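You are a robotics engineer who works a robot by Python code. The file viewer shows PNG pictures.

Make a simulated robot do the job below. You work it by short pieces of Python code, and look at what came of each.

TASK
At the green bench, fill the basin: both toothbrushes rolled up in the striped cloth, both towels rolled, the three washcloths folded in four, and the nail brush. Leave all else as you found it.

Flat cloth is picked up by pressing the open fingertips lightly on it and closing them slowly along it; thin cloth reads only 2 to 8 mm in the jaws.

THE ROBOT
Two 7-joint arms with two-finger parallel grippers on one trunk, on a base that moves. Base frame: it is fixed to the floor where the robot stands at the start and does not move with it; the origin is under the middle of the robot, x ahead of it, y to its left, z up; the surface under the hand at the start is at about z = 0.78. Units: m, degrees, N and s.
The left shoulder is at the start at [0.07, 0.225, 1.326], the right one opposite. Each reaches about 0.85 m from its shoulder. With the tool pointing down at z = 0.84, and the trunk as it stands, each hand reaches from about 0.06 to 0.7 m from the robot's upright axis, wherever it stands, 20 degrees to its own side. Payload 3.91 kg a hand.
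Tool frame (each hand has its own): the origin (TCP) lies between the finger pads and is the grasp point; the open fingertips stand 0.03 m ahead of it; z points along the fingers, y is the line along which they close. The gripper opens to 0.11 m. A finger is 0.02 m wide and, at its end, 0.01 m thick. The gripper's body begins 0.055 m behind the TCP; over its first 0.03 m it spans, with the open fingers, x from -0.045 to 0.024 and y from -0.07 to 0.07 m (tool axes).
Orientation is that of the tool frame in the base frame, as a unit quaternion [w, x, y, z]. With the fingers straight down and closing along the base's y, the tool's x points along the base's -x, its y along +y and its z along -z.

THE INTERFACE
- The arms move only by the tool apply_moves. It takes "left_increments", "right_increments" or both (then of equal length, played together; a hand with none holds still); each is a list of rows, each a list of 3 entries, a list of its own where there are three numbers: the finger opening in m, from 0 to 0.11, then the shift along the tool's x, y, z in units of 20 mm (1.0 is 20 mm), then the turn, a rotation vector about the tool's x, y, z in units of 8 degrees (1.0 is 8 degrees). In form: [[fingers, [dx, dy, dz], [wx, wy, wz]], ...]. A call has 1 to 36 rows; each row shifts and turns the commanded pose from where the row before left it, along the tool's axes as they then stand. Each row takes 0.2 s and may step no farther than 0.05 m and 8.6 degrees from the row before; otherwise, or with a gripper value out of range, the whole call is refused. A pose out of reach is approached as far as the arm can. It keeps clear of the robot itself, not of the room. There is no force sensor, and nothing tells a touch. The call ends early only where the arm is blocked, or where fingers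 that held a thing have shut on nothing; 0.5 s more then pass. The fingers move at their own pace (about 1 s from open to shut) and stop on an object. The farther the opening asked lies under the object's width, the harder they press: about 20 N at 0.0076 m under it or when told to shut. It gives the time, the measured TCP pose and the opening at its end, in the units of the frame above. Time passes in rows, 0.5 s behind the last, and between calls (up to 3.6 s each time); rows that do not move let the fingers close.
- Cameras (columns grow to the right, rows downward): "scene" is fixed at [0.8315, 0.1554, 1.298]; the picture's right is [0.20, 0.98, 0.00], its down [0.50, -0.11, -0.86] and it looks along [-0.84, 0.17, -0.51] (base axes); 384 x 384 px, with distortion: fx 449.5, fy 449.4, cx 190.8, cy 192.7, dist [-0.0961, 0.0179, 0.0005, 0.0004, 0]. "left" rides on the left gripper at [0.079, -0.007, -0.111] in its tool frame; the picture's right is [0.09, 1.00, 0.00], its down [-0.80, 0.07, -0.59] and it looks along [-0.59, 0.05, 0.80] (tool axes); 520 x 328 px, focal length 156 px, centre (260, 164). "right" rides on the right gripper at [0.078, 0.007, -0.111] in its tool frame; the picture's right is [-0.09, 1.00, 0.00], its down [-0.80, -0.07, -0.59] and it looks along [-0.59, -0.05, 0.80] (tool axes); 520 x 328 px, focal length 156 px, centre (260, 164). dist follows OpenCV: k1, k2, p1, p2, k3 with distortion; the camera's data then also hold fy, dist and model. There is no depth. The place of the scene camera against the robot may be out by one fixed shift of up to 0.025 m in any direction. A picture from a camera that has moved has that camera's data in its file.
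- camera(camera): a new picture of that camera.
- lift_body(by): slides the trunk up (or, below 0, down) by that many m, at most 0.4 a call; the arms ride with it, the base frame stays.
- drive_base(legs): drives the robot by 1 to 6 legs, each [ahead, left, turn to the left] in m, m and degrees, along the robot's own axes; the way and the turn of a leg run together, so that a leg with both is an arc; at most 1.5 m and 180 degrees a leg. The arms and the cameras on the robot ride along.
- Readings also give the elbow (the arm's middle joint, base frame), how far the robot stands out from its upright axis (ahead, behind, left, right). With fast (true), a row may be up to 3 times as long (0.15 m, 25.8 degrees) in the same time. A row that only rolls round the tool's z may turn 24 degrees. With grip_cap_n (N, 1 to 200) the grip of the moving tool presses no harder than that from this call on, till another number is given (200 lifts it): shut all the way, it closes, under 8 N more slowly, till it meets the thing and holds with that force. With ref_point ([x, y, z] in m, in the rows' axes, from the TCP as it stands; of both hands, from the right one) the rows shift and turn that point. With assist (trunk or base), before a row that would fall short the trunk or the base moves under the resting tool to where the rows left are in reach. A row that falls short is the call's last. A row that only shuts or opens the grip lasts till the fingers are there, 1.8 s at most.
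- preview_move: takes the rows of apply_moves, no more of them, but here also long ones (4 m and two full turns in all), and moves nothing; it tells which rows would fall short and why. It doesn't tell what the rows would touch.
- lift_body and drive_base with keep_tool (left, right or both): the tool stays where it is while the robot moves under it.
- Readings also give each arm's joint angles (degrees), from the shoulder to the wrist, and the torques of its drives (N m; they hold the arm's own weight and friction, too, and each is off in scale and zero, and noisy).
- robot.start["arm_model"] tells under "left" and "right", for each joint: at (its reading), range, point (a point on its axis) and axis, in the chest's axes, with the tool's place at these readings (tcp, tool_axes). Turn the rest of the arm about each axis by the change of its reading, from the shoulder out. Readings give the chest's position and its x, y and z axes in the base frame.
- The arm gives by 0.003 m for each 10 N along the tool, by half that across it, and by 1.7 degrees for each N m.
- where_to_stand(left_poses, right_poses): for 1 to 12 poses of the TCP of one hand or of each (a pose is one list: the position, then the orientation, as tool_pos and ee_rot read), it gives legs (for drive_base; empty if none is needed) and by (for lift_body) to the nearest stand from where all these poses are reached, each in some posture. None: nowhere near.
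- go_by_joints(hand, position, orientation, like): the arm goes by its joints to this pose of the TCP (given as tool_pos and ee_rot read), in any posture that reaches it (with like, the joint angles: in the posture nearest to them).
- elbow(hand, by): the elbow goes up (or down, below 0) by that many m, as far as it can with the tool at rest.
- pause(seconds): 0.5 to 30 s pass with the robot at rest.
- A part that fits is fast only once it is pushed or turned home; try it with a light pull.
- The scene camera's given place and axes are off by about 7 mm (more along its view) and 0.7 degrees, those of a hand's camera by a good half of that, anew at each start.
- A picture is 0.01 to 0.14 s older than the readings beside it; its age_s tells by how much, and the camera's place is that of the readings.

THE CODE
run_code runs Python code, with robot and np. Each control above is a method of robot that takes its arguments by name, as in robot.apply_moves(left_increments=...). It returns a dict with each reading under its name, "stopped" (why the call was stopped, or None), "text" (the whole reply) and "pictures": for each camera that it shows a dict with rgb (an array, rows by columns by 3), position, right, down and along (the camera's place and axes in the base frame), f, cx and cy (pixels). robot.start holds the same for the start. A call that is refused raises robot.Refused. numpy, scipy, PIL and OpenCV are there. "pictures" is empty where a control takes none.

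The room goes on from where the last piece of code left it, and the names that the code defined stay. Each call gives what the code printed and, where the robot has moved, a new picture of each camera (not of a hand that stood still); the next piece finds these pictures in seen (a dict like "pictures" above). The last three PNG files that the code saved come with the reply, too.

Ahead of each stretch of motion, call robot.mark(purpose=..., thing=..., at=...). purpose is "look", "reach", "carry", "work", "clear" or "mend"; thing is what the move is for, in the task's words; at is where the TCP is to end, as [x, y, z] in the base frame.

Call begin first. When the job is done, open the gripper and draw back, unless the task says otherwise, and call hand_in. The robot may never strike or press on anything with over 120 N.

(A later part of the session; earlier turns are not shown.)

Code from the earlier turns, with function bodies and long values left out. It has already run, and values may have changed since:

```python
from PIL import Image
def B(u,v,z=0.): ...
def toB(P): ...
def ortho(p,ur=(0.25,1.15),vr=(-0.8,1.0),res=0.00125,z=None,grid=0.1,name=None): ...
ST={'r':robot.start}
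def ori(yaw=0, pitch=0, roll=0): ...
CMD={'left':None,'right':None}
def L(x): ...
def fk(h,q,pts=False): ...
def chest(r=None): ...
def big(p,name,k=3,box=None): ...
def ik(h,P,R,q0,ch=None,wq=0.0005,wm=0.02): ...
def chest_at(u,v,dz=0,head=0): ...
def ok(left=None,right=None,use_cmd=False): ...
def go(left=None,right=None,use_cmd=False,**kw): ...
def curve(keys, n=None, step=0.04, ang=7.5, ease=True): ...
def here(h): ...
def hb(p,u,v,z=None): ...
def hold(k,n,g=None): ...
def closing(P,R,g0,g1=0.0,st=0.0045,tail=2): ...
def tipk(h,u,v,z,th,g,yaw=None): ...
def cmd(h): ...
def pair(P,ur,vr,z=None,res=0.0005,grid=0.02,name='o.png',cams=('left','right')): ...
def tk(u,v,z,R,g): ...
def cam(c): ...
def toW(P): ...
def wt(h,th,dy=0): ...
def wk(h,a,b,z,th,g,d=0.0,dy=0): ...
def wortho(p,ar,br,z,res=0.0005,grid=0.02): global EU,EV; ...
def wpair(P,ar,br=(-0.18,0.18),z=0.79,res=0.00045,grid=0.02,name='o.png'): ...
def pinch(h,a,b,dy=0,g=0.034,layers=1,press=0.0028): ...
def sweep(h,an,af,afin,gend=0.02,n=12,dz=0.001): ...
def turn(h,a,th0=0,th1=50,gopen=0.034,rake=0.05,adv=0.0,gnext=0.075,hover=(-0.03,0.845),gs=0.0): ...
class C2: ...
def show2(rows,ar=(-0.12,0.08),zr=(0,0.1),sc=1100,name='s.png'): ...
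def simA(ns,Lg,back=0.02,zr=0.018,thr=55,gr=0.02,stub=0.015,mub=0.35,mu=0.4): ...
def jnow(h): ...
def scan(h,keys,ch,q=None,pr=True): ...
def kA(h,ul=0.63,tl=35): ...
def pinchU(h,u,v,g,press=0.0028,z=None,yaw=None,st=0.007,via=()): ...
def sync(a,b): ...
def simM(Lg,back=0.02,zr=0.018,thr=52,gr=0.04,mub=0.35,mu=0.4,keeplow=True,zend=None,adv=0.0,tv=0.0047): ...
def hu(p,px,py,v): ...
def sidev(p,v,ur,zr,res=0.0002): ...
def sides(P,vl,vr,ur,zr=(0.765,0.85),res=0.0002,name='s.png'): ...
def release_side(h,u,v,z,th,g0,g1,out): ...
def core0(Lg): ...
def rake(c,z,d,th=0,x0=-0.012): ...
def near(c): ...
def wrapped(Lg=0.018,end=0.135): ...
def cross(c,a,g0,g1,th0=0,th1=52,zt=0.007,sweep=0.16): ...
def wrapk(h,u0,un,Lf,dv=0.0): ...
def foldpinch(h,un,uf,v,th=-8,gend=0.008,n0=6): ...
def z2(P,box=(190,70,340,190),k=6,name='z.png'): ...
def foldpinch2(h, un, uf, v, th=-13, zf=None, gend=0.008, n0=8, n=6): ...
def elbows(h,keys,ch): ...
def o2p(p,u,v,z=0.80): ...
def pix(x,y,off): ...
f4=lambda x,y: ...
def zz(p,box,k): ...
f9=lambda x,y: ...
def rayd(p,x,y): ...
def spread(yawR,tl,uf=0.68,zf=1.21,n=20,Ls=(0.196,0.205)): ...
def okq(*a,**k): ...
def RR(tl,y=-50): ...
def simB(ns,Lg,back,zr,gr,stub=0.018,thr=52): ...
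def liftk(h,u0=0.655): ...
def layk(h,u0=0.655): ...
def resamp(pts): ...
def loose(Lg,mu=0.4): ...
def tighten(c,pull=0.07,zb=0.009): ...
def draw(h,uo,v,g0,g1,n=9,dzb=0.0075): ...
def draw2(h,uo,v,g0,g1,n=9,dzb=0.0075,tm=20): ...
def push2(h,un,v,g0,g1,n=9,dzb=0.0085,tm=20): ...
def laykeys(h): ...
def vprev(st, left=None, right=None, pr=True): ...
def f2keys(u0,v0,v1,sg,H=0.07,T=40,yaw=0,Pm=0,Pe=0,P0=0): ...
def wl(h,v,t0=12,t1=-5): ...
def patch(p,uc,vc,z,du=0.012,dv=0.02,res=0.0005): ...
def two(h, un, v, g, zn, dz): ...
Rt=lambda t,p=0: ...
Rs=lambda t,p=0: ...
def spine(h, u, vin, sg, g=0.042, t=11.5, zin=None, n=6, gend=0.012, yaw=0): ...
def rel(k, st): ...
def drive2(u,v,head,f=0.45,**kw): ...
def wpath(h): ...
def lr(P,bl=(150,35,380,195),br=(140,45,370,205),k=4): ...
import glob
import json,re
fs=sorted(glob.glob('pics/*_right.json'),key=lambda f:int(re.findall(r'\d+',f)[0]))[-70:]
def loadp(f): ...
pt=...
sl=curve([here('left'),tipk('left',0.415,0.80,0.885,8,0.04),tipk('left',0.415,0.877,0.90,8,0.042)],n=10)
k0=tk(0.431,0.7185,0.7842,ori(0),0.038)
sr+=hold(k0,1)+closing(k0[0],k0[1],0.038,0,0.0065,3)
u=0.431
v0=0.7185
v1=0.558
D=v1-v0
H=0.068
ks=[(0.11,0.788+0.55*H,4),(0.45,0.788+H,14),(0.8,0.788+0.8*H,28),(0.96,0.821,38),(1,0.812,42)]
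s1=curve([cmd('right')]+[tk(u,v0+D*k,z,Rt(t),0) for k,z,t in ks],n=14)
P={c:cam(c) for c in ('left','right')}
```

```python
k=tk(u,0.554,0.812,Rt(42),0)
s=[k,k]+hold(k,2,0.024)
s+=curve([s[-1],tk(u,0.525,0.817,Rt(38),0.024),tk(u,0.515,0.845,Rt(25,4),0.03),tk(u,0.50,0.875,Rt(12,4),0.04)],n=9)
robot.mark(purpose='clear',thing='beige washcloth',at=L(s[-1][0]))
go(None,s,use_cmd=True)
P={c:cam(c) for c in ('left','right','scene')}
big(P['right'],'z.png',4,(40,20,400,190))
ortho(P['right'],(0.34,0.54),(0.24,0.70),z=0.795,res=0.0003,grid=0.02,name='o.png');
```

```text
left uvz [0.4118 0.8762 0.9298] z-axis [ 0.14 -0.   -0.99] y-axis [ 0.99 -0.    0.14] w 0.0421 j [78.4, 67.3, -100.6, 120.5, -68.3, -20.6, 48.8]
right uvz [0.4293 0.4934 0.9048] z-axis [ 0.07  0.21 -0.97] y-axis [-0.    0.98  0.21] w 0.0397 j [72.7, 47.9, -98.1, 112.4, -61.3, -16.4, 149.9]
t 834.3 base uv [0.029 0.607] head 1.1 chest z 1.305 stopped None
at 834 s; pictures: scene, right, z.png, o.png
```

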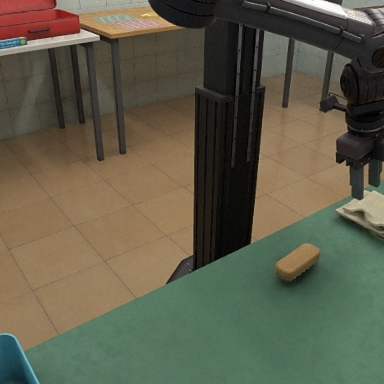

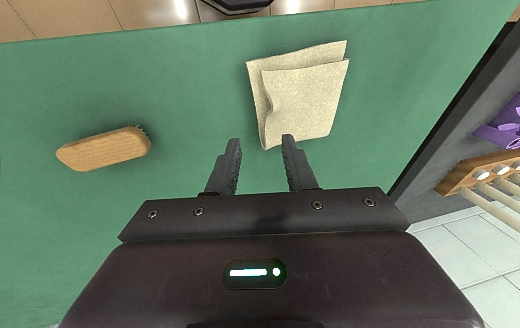

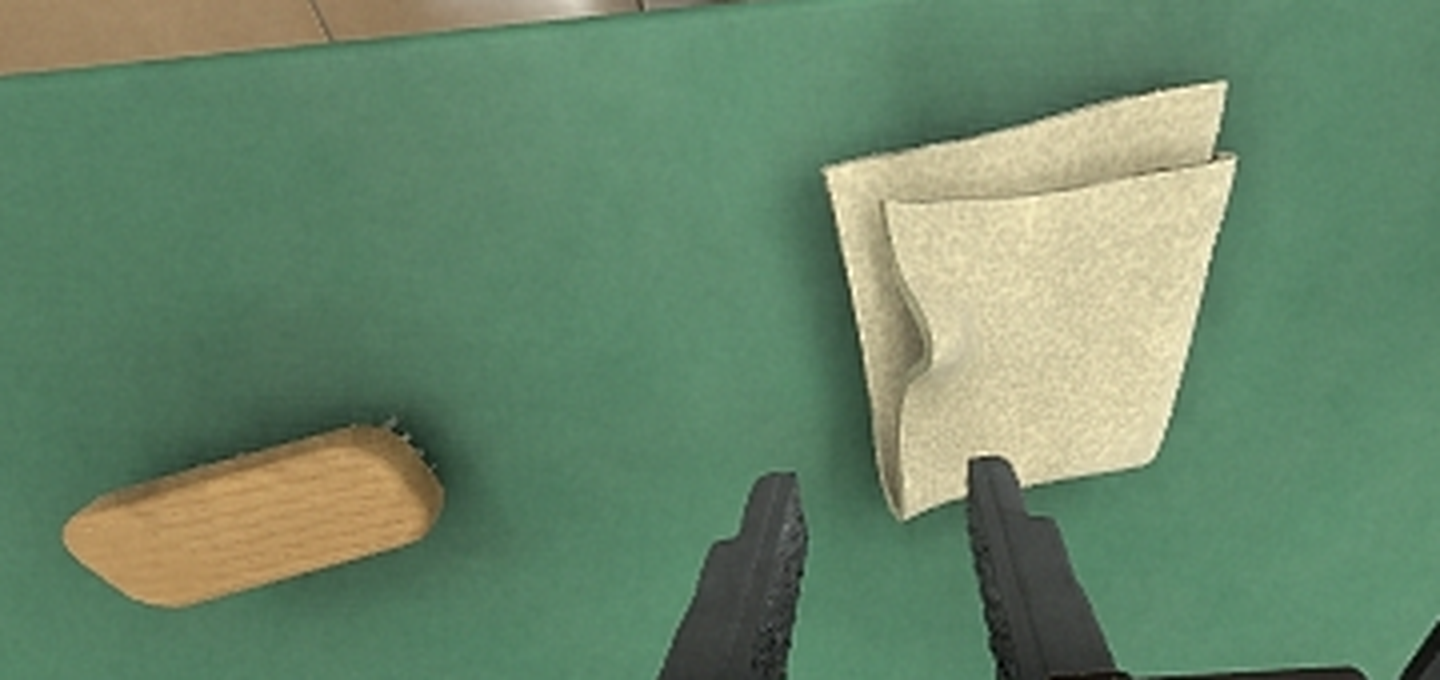

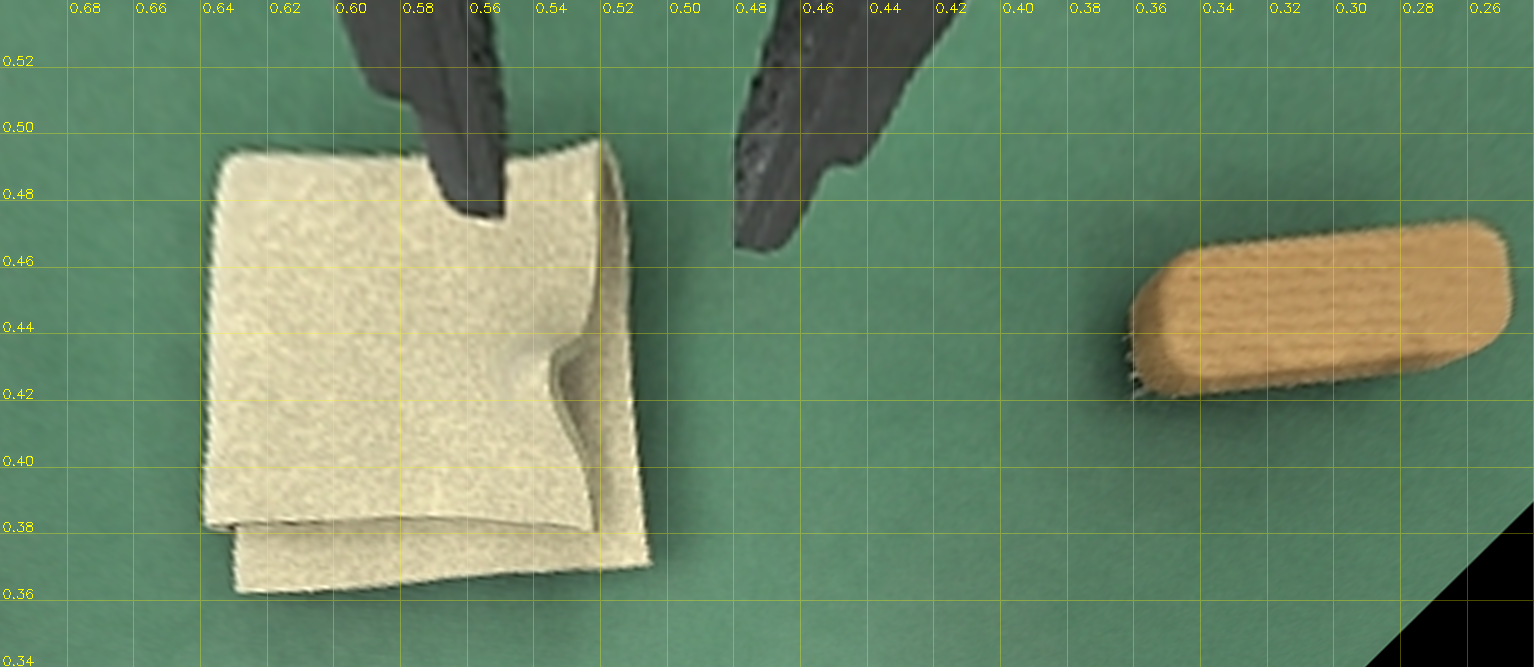

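```python
PN0=P
sr=curve([here('right'),tk(0.435,0.41,0.878,ori(45,3),0.055),tk(0.44,0.314,0.862,ori(95,0),0.066)],n=16)
sl=curve([here('left'),tk(0.425,0.76,0.885,ori(-45,3),0.044),tk(0.429,0.625,0.855,Rs(-10,0),0.042)],n=16)
robot.mark(purpose='reach',thing='beige washcloth and nail brush',at=L(B(0.429,0.612,0.819)))
print(ok(sl+[tk(0.429,0.62,0.785,Rs(-12),0.04)],sr+[tk(0.44,0.314,0.79,ori(95),0.06)]))
go(sl,sr)
P={c:cam(c) for c in ('left','right')}
a=ortho(P['left'],(0.34,0.54),(0.48,0.68),z=0.795,res=0.0003,grid=0.02); b=ortho(P['right'],(0.34,0.54),(0.22,0.42),z=0.812,res=0.0003,grid=0.02); c=ortho(PN0['right'],(0.34,0.54),(0.22,0.42),z=0.812,res=0.0003,grid=0.02)
Image.fromarray(np.hstack([a,b,c])).save('o.png')
```

```text
True
left uvz [0.4298 0.6306 0.8846] z-axis [ 0.   -0.17 -0.99] y-axis [ 0.    0.99 -0.17] w 0.0421 j [66.6, 25.4, -91.7, 97.3, -70.9, -19.1, 155.9]
right uvz [0.439  0.3132 0.8916] z-axis [ 0.  0. -1.] y-axis [-1.   -0.08 -0.  ] w 0.0656 j [86.5, 62.4, -114.9, 107.0, -63.1, -9.7, 38.8]
t 838.6 base uv [0.029 0.607] head 1.1 chest z 1.3043 stopped None
at 839 s; pictures: scene, right, left
```

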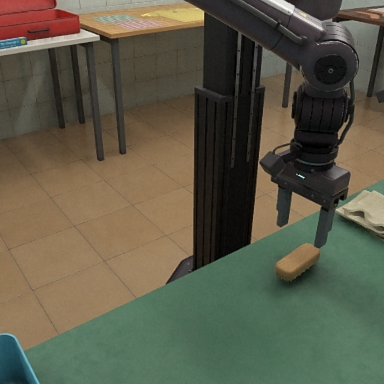

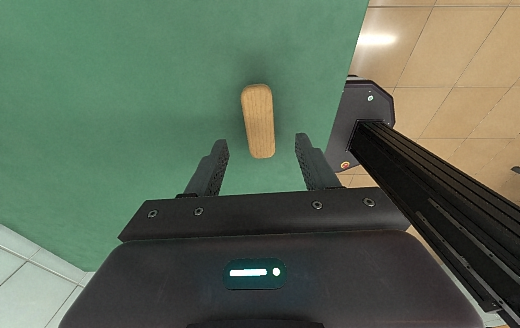

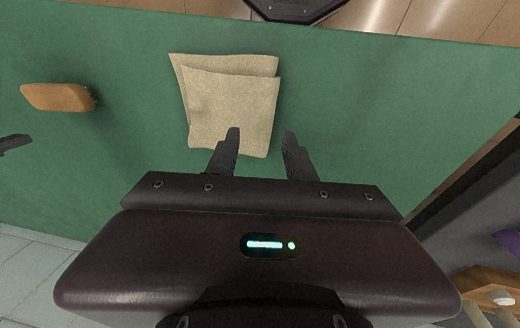

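```python
a=ortho(P['left'],(0.34,0.54),(0.48,0.68),z=0.795,res=0.0004,grid=0.02); b=ortho(P['right'],(0.34,0.54),(0.22,0.42),z=0.812,res=0.0004,grid=0.02); c=ortho(PN0['right'],(0.34,0.54),(0.22,0.42),z=0.812,res=0.0004,grid=0.02)
Image.fromarray(np.hstack([a,b,c])).save('o.png')
```

```text
at 839 s; pictures: o.png
```

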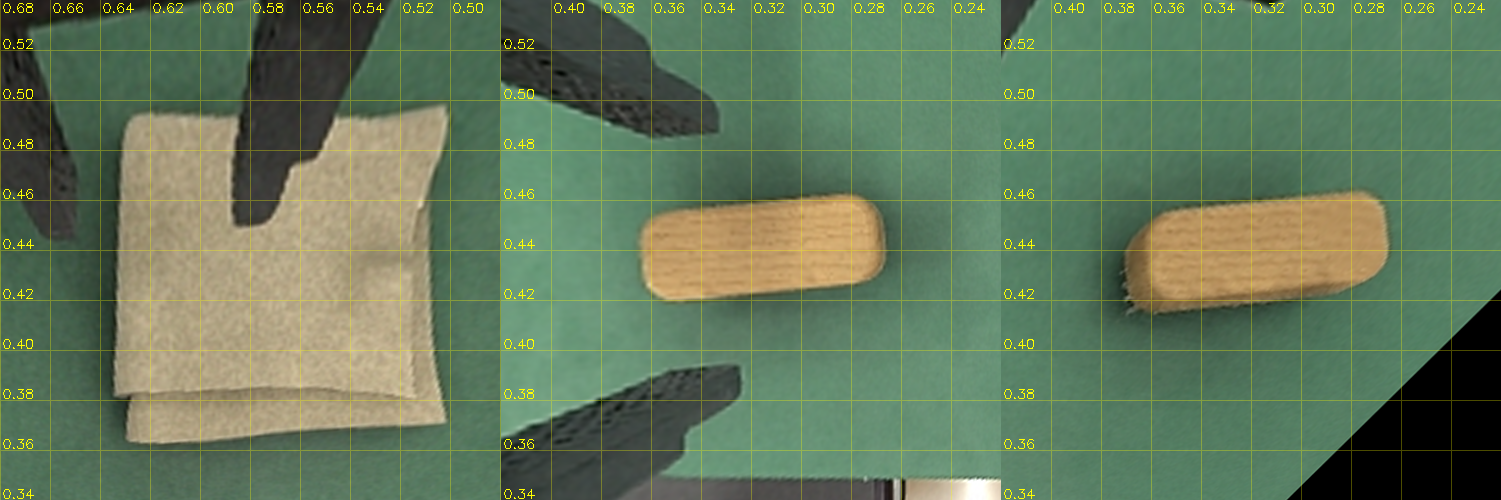

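```python
sl=spine('left',0.430,0.600,1)
kb=tk(0.441,0.316,0.789,ori(95),0.058)
sr=curve([here('right'),kb],n=9)+closing(kb[0],kb[1],0.058,0.026,0.008,3)
go(sl,sr)
P={c:cam(c) for c in ('left','right')}
z2(P,(150,40,370,190),4)
```

```text
left uvz [0.4308 0.6116 0.8188] z-axis [ 0.   -0.21 -0.98] y-axis [ 0.    0.98 -0.21] w 0.0105 j [60.3, 21.7, -95.2, 87.0, -59.8, -20.4, 146.6]
right uvz [0.4419 0.3161 0.8188] z-axis [-0.  0. -1.] y-axis [-1.   -0.09  0.  ] w 0.0351 j [76.9, 55.6, -116.7, 96.4, -53.2, -11.2, 34.6]
t 843.0 base uv [0.029 0.607] head 1.1 chest z 1.3051 stopped None
at 843 s; pictures: scene, right, left, z.png
```

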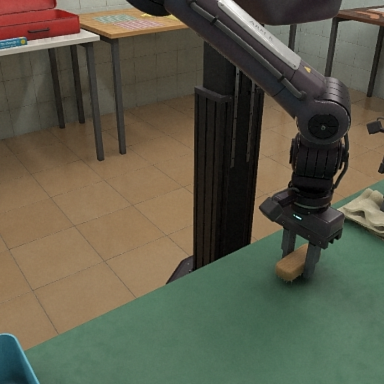

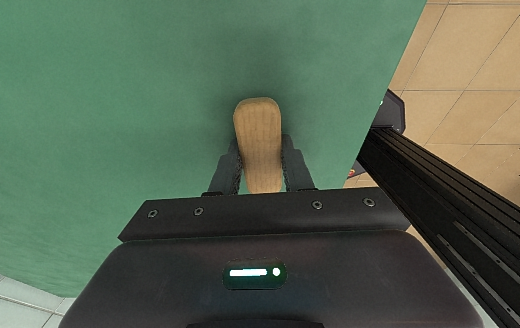

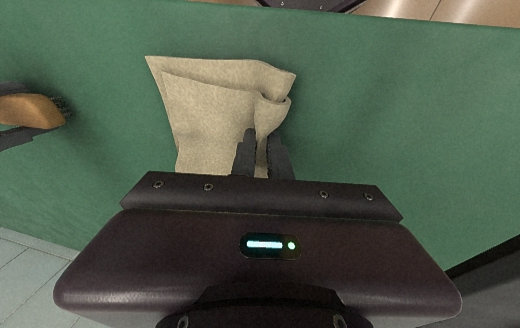

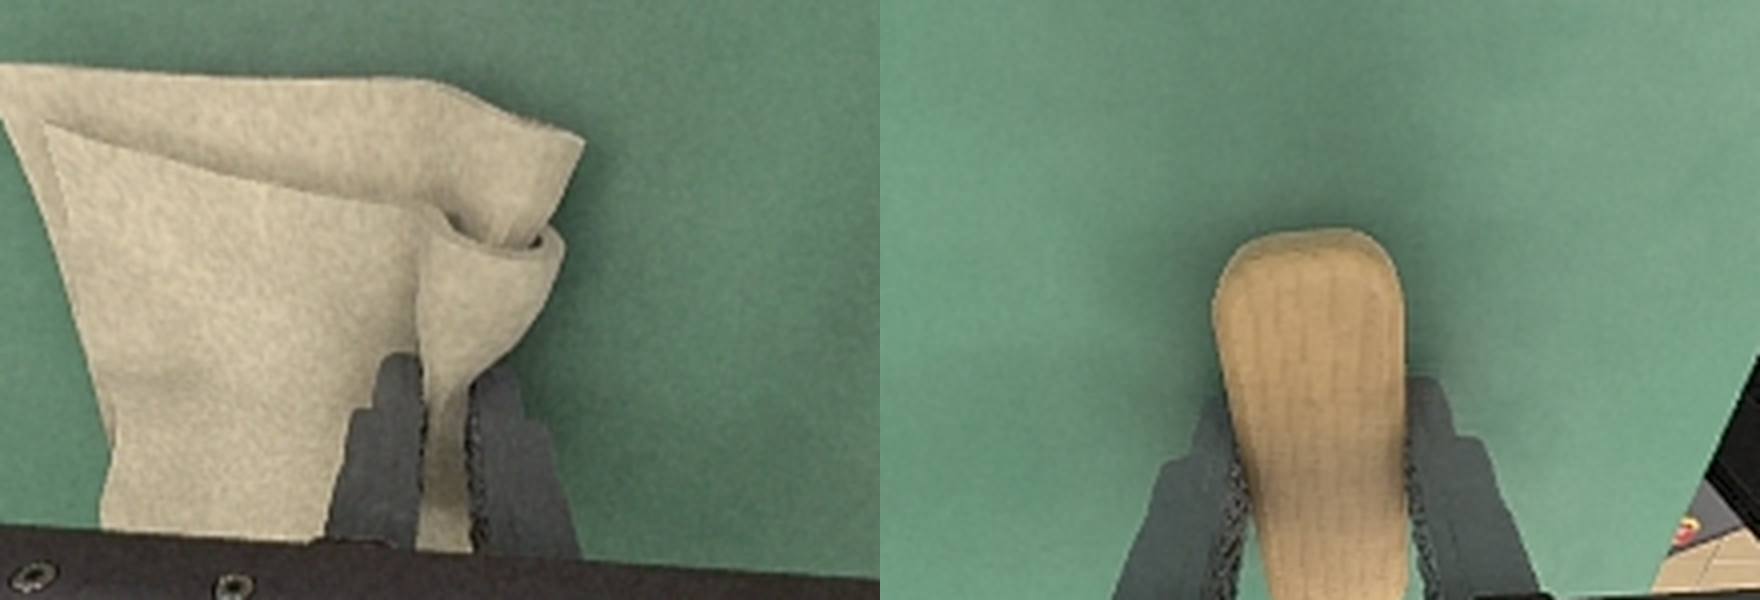

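```python
STB=(0.03,-0.16,-20)
el=tipk('left',0.44,-0.293,1.015,14,0); er=tk(0.49,-0.563,0.925,ori(0,4),0.026)
e1,e2=rel(el,STB),rel(er,STB); print(toB(e1[0]).round(3),toB(e2[0]).round(3))
sl=curve([here('left')[:2]+(0,),tk(0.43,0.598,0.83,Rs(-8),0),tk(0.435,0.594,0.915,ori(-8,3),0),e1],n=22)
sr=curve([here('right')[:2]+(0.026,),tk(0.445,0.318,0.84,ori(92),0.026),e2],n=22)
print(ok(sl,sr))
q=jnow('right')
for k in sr[::3]+[sr[-1]]: q=ik('right',k[0],k[1],q,chest())[0]
ch=chest_at(STB[0],STB[1],1.305-1.3255,STB[2])
for k in (er,tk(0.49,-0.563,0.85,ori(0,0),0.026),tk(0.49,-0.563,0.794,ori(0,0),0.026)):
    q,e,ea,m=ik('right',k[0],k[1],q,ch); p,R_,Pj,A=fk('right',q,True); print(q.round(0),round(e,4),round(m,1),toB(ch[0]+ch[1]@Pj[3]).round(3))
vprev(STB,[el,tipk('left',0.43,-0.293,0.91,9,0),tipk('left',0.525,-0.293,0.82,-8,0)],[er,er,tk(0.49,-0.563,0.794,ori(0,0),0.026)])
```

```text
[0.453 0.627 1.044] [0.601 0.395 0.955]
True
[  94.   35. -114.   77.  -66.    6.  113.] 0.0 18.1 [ 0.207 -0.628  1.314]
[  82.   28. -111.   62.  -65.    5.  107.] 0.0 18.7 [ 0.231 -0.602  1.262]
[  73.   24. -104.   51.  -64.    1.   99.] 0.0 20.5 [ 0.235 -0.583  1.216]
Traceback (most recent call last):
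  File "code302", line 12, in <module>
    vprev(STB,[el,tipk('left',0.43,-0.293,0.91,9,0),tipk('left',0.525,-0.293,0.82,-8,0)],[er,er,tk(0.49,-0.563,0.794,ori(0,0),0.026)])
    ~~~~~^^^^^^^^^^^^^^^^^^^^^^^^^^^^^^^^^^^^^^^^^^^^^^^^^^^^^^^^^^^^^^^^^^^^^^^^^^^^^^^^^^^^^^^^^^^^^^^^^^^^^^^^^^^^^^^^^^^^^^^^^^^^^
  File "code261", line 8, in vprev
    seqs={h:[f(k) for k in s] for h,s in (('left',left),('right',right)) if s}
             ~^^^
  File "code261", line 7, in <lambda>
    f=lambda k:(Rz.apply(k[0]-B(st[0],st[1],0))+B(bu,bv,0)+np.array([0,0,cz-st[3]]),Rz*k[1],k[2])
                                                                            ~~^^^
IndexError: tuple index out of range
at 843 s; pictures: scene
```

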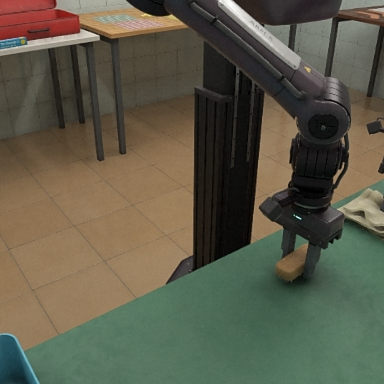

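```python
assert vprev(STB+(1.305,),[el,tipk('left',0.43,-0.293,0.91,9,0),tipk('left',0.525,-0.293,0.82,-8,0)],[er,er,tk(0.49,-0.563,0.794,ori(0,0),0.026)])
robot.mark(purpose='carry',thing='beige washcloth and nail brush',at=L(B(0.53,-0.293,0.85)))
go(sl,sr)
assert ST['r']['left_width']>0.005 and ST['r']['right_width']>0.03
drive2(*STB)
P={c:cam(c) for c in ('left','right')}
pair(P,(0.34,0.74),(-0.70,-0.12),z=0.795,res=0.0006)
```

```text
(0.03, -0.16, -20, 1.305) OK
left uvz [0.4522 0.6252 1.0406] z-axis [ 0.22  0.1  -0.97] y-axis [0.9  0.35 0.24] w 0.0097 j [115.9, 6.9, -116.5, 109.6, -67.7, 4.9, 120.3]
right uvz [0.6017 0.3959 0.9543] z-axis [ 0.06  0.02 -1.  ] y-axis [-0.36  0.93 -0.  ] w 0.0351 j [85.6, 36.2, -99.3, 75.0, -73.9, -2.0, 108.8]
t 848.1 base uv [0.029 0.607] head 1.1 chest z 1.3059 stopped None
left uvz [ 0.4262 -0.2875  1.0403] z-axis [ 0.24  0.01 -0.97] y-axis [ 0.97 -0.01  0.24] w 0.0095 j [115.9, 6.8, -116.5, 109.8, -67.7, 4.6, 120.4]
right uvz [ 0.4798 -0.5564  0.9543] z-axis [ 0.06 -0.   -1.  ] y-axis [ 0.01  1.   -0.  ] w 0.0351 j [85.6, 36.2, -99.4, 75.0, -73.9, -2.0, 108.8]
t 853.8 base uv [ 0.025 -0.147] head -20.9 chest z 1.3059 stopped None
at 855 s; pictures: scene, right, left, o.png
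```

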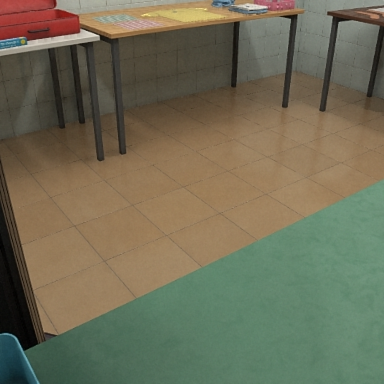

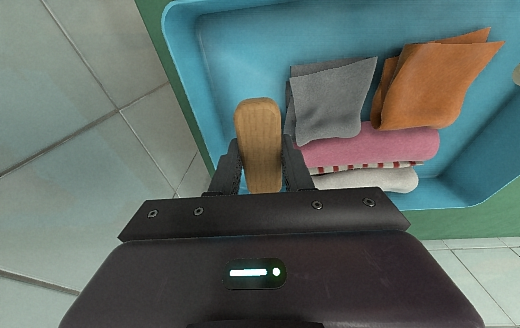

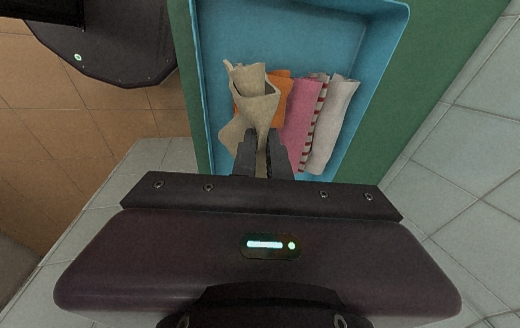

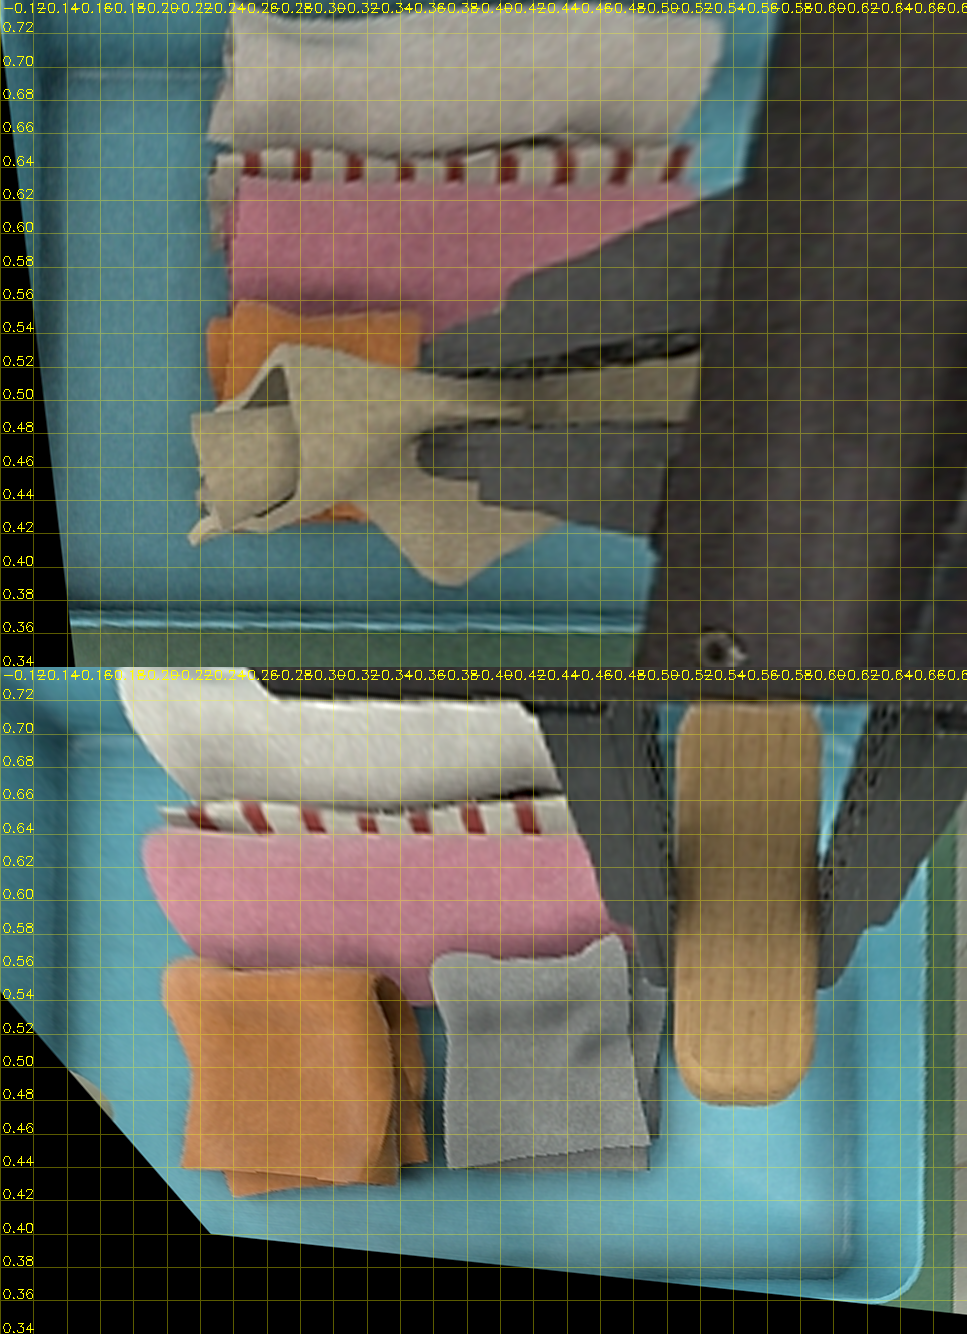

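```python
h='left'; v=-0.303; dz=0.017
ks=[here(h)[:2]+(0,),tipk(h,0.446,v,0.955,12,0),tipk(h,0.447,v,0.898+dz,9,0),tipk(h,0.466,v,0.868+dz,5,0),tipk(h,0.497,v,0.834+dz,-1,0),tipk(h,0.518,v,0.812+dz,-5,0),tipk(h,0.531,v,0.805+dz,-8,0)]
sl=curve(ks,n=22)
robot.mark(purpose='carry',thing='beige washcloth',at=L(sl[-1][0]))
go(sl,None)
P={c:cam(c) for c in ('left','right')}
lr(P,(150,35,380,195),(270,10,500,170)); ortho(P['left'],(0.36,0.66),(-0.44,-0.18),z=0.812,res=0.0004,grid=0.02,name='o.png');
```

```text
left uvz [ 0.5355 -0.3033  0.8523] z-axis [-0.14 -0.   -0.99] y-axis [ 0.99 -0.   -0.14] w 0.0095 j [84.7, 0.4, -127.3, 54.9, -56.1, 23.7, 81.9]
right uvz [ 0.4799 -0.5562  0.9545] z-axis [ 0.06 -0.   -1.  ] y-axis [ 0.01  1.   -0.  ] w 0.0351 j [85.6, 36.2, -99.3, 75.1, -73.9, -2.0, 108.8]
t 859.5 base uv [ 0.025 -0.147] head -20.9 chest z 1.3059 stopped None
at 859 s; pictures: scene, left, z.png, o.png
```

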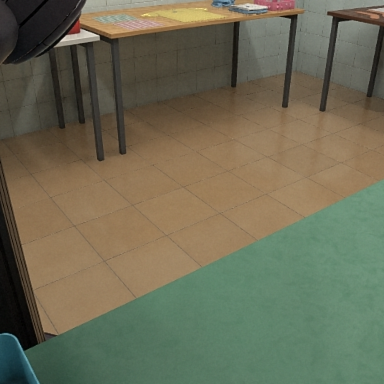

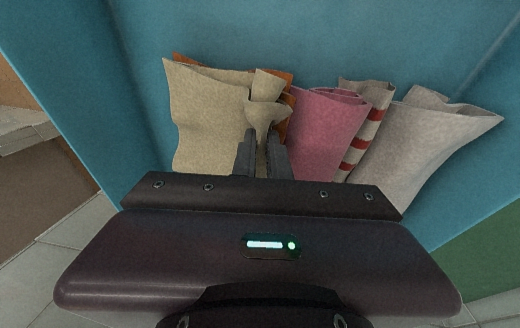

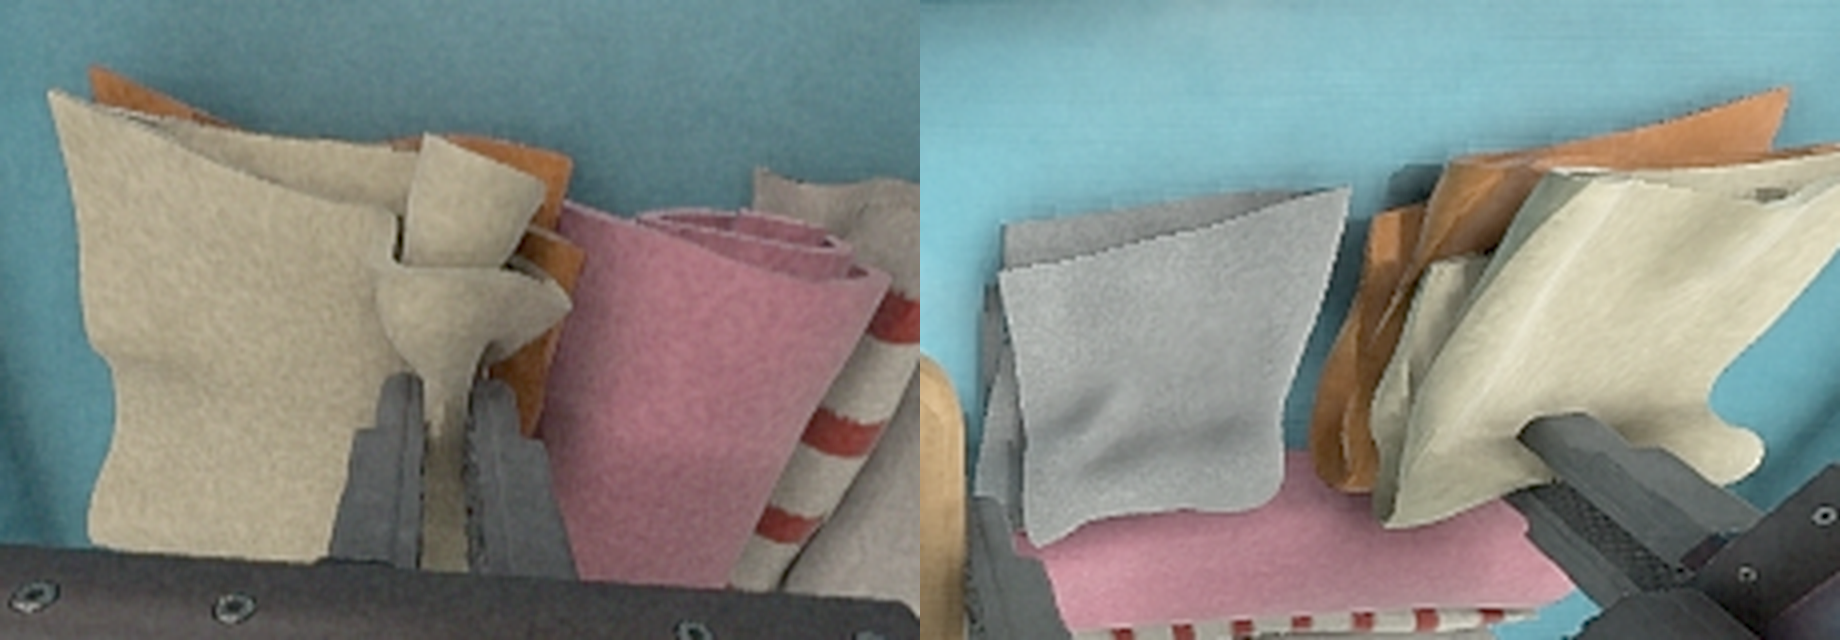

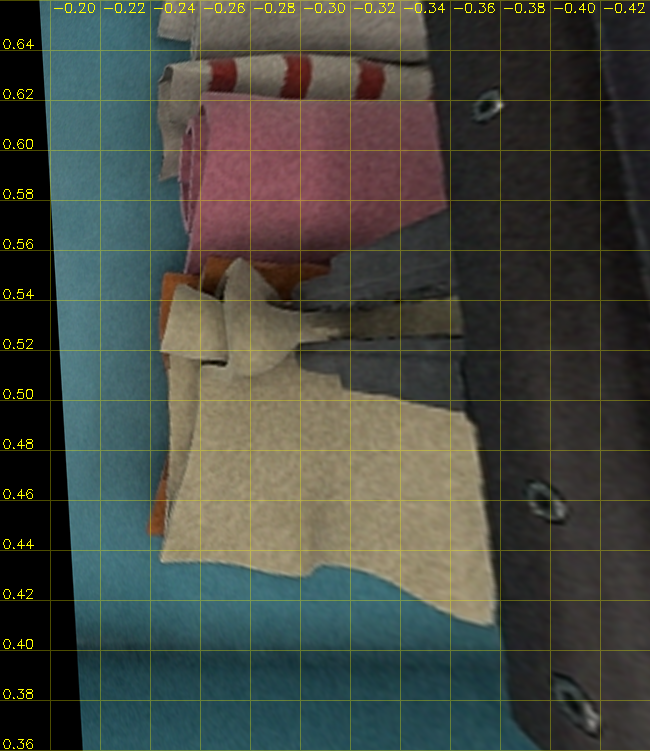

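```python
ortho(P['right'],(0.38,0.62),(-0.44,-0.18),z=0.812,res=0.0003,grid=0.02,name='o.png'); big(P['right'],'z.png',9,(350,20,520,160))
```

```text
at 859 s; pictures: o.png, z.png
```

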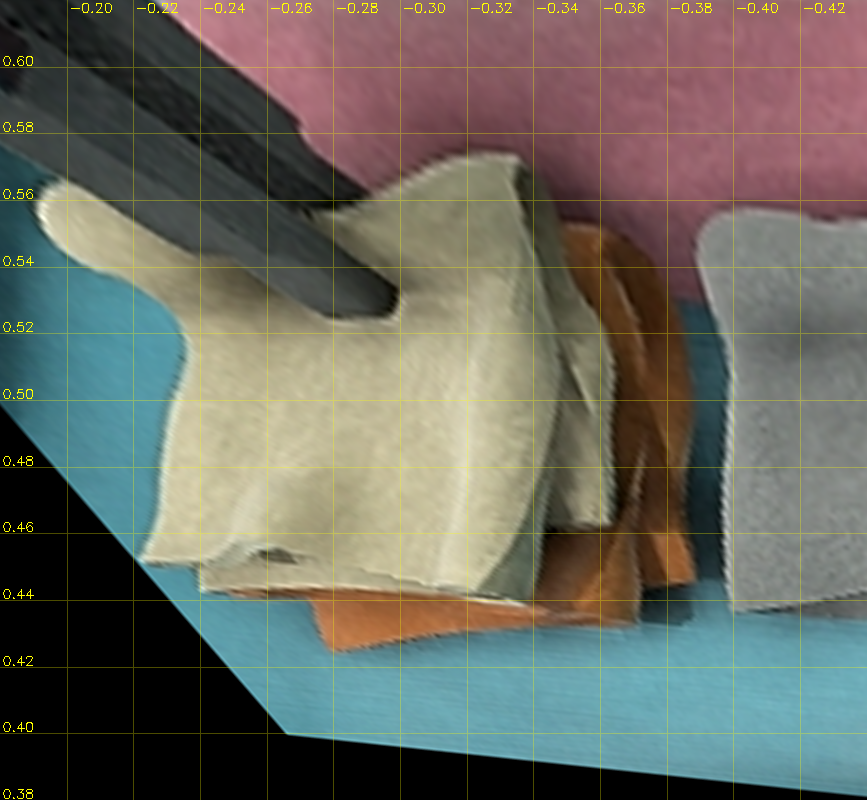

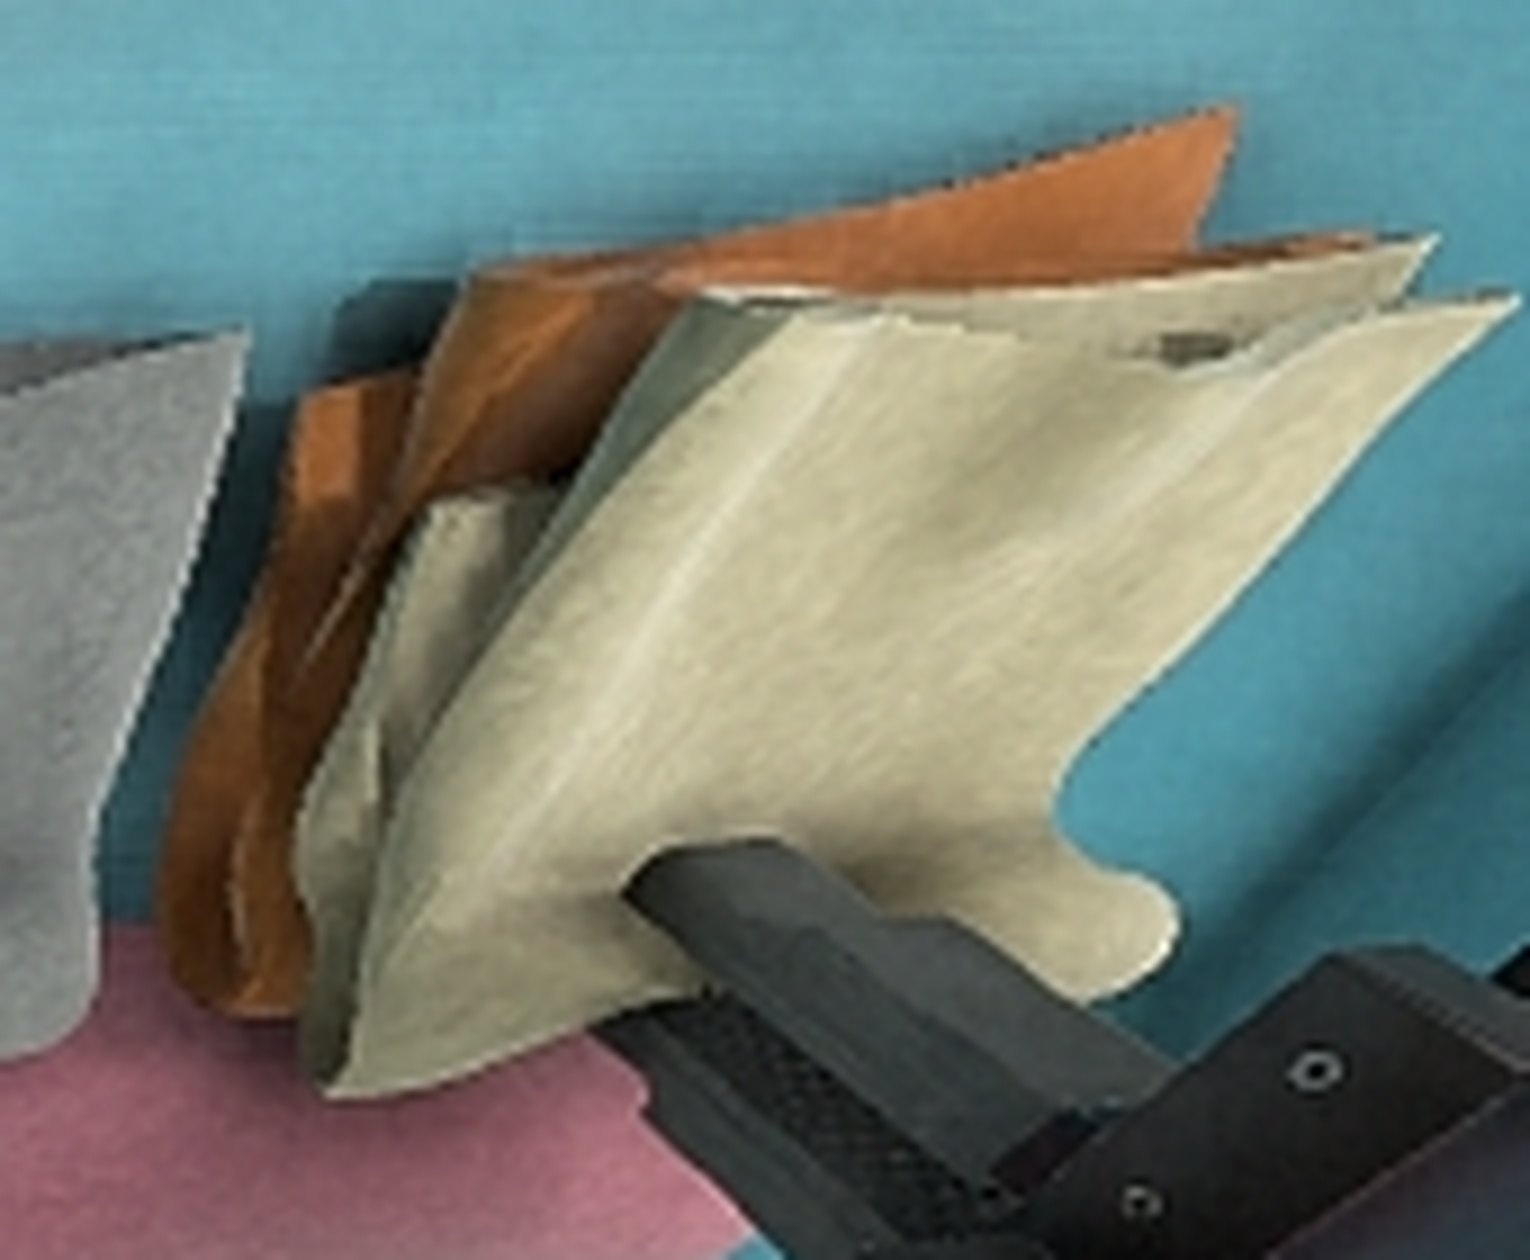

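```python
h='left'; v=-0.303
s=[tipk(h,0.534-d,v,0.822+dz,-8,g) for d,dz,g in ((0.0,0.001,0.016),(0.002,0.002,0.024),(0.004,0.003,0.031))]; s+=hold(s[-1],1)
s+=curve([s[-1],tipk(h,0.53,v,0.86,-5,0.032),tipk(h,0.50,-0.285,0.94,8,0.04)],n=9)
kb=tk(0.487,-0.563,0.7945,ori(0,0),0.026)
sr=hold(here('right')[:2]+(0.026,),3)+curve([here('right')[:2]+(0.026,),tk(0.487,-0.563,0.84,ori(0,0),0.026),kb],n=12)
robot.mark(purpose='carry',thing='nail brush',at=L(kb[0]))
CMD['right']=None
go(s,sr,use_cmd=True)
P={c:cam(c) for c in ('left','right')}
lr(P,(150,35,380,195),(150,20,380,180))
```

```text
left uvz [ 0.4961 -0.2843  0.9696] z-axis [ 0.14 -0.   -0.99] y-axis [ 0.99 -0.    0.14] w 0.0394 j [101.1, 12.5, -117.9, 93.0, -65.3, 1.3, 100.8]
right uvz [ 0.4858 -0.5633  0.824 ] z-axis [ 0. -0. -1.] y-axis [-0.  1. -0.] w 0.0351 j [72.6, 23.7, -103.7, 50.2, -63.5, 0.2, 97.4]
t 863.6 base uv [ 0.025 -0.147] head -20.8 chest z 1.3059 stopped None
at 864 s; pictures: scene, right, left, z.png
```

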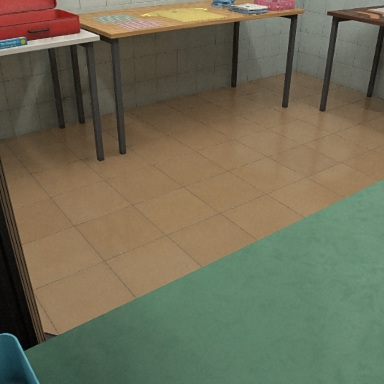

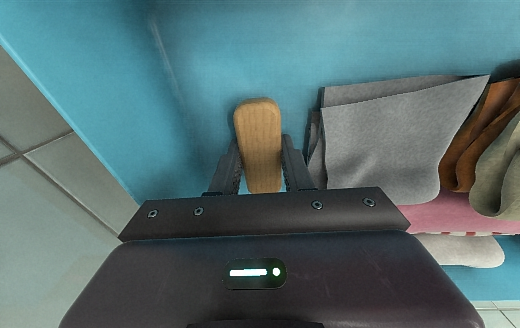

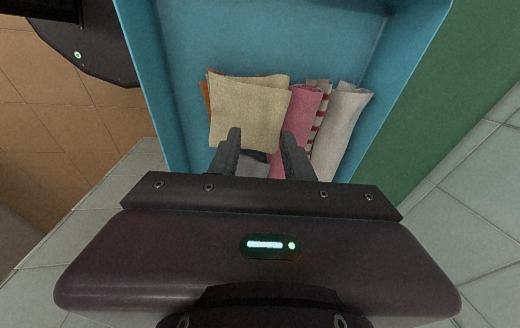

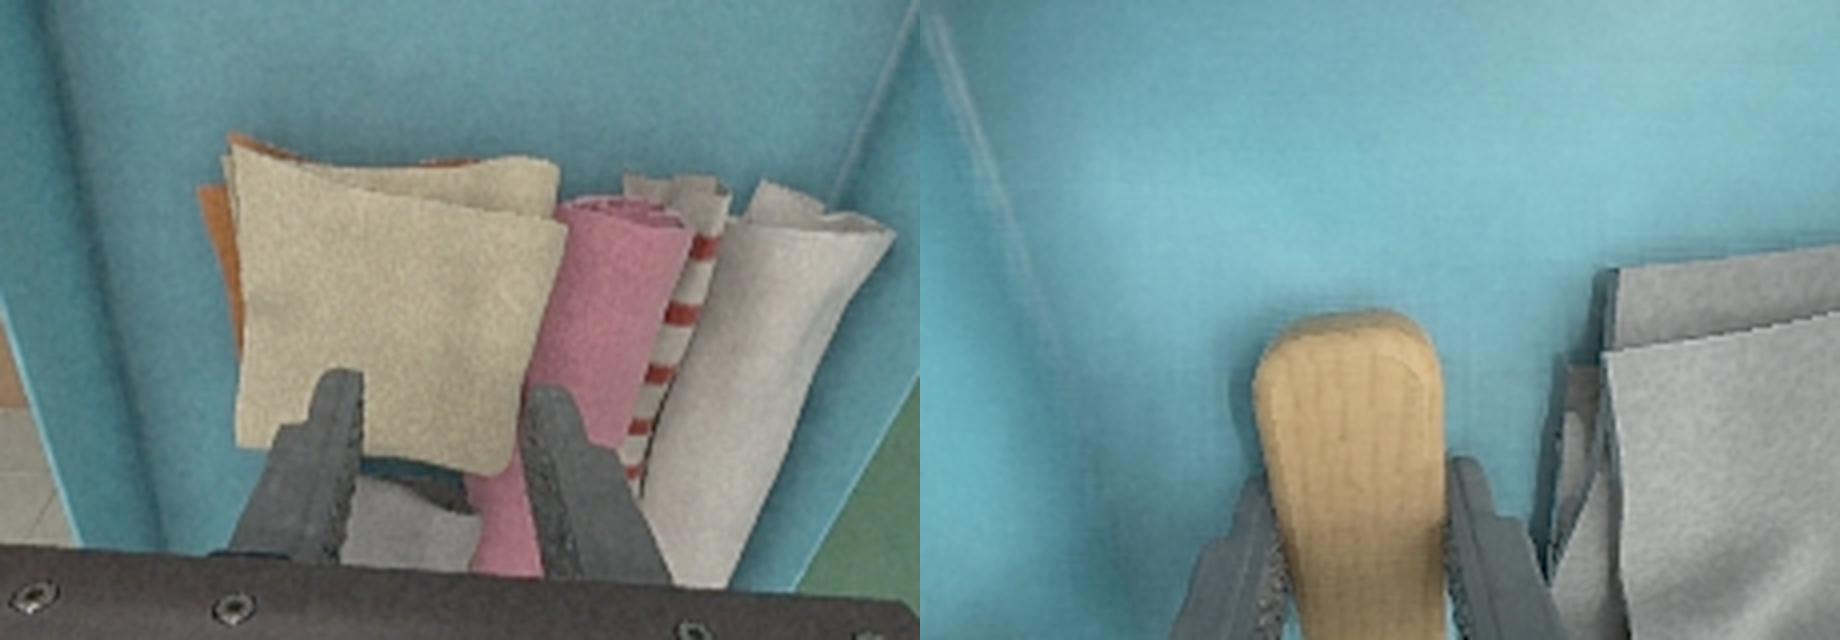

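```python
k=tk(0.487,-0.563,0.7928,ori(0,0),0.026)
s=[k]+hold(k,3,0.05)+curve([k[:2]+(0.05,),tk(0.487,-0.563,0.85,ori(0,0),0.05),tk(0.495,-0.555,0.95,ori(0,12),0.07)],n=9)
robot.mark(purpose='clear',thing='nail brush',at=L(s[-1][0]))
go(None,s,use_cmd=True)
P={c:cam(c) for c in ('left','right','scene')}; PF=P
big(P['right'],'a.png',4,(150,0,520,200)); big(P['left'],'b.png',6,(170,40,400,190))
pair(P,(0.34,0.74),(-0.70,-0.12),z=0.81,res=0.0006)
```

```text
left uvz [ 0.4961 -0.2844  0.9697] z-axis [ 0.14 -0.   -0.99] y-axis [ 0.99 -0.    0.14] w 0.0394 j [101.0, 12.4, -117.9, 92.9, -65.3, 1.3, 100.7]
right uvz [ 0.4883 -0.5544  0.9795] z-axis [ 0.21 -0.   -0.98] y-axis [ 0.  1. -0.] w 0.0707 j [86.5, 42.5, -97.0, 84.1, -68.9, -6.0, 109.9]
t 868.2 base uv [ 0.025 -0.147] head -20.8 chest z 1.3062 stopped None
at 868 s; pictures: scene, right, a.png, b.png, o.png
```

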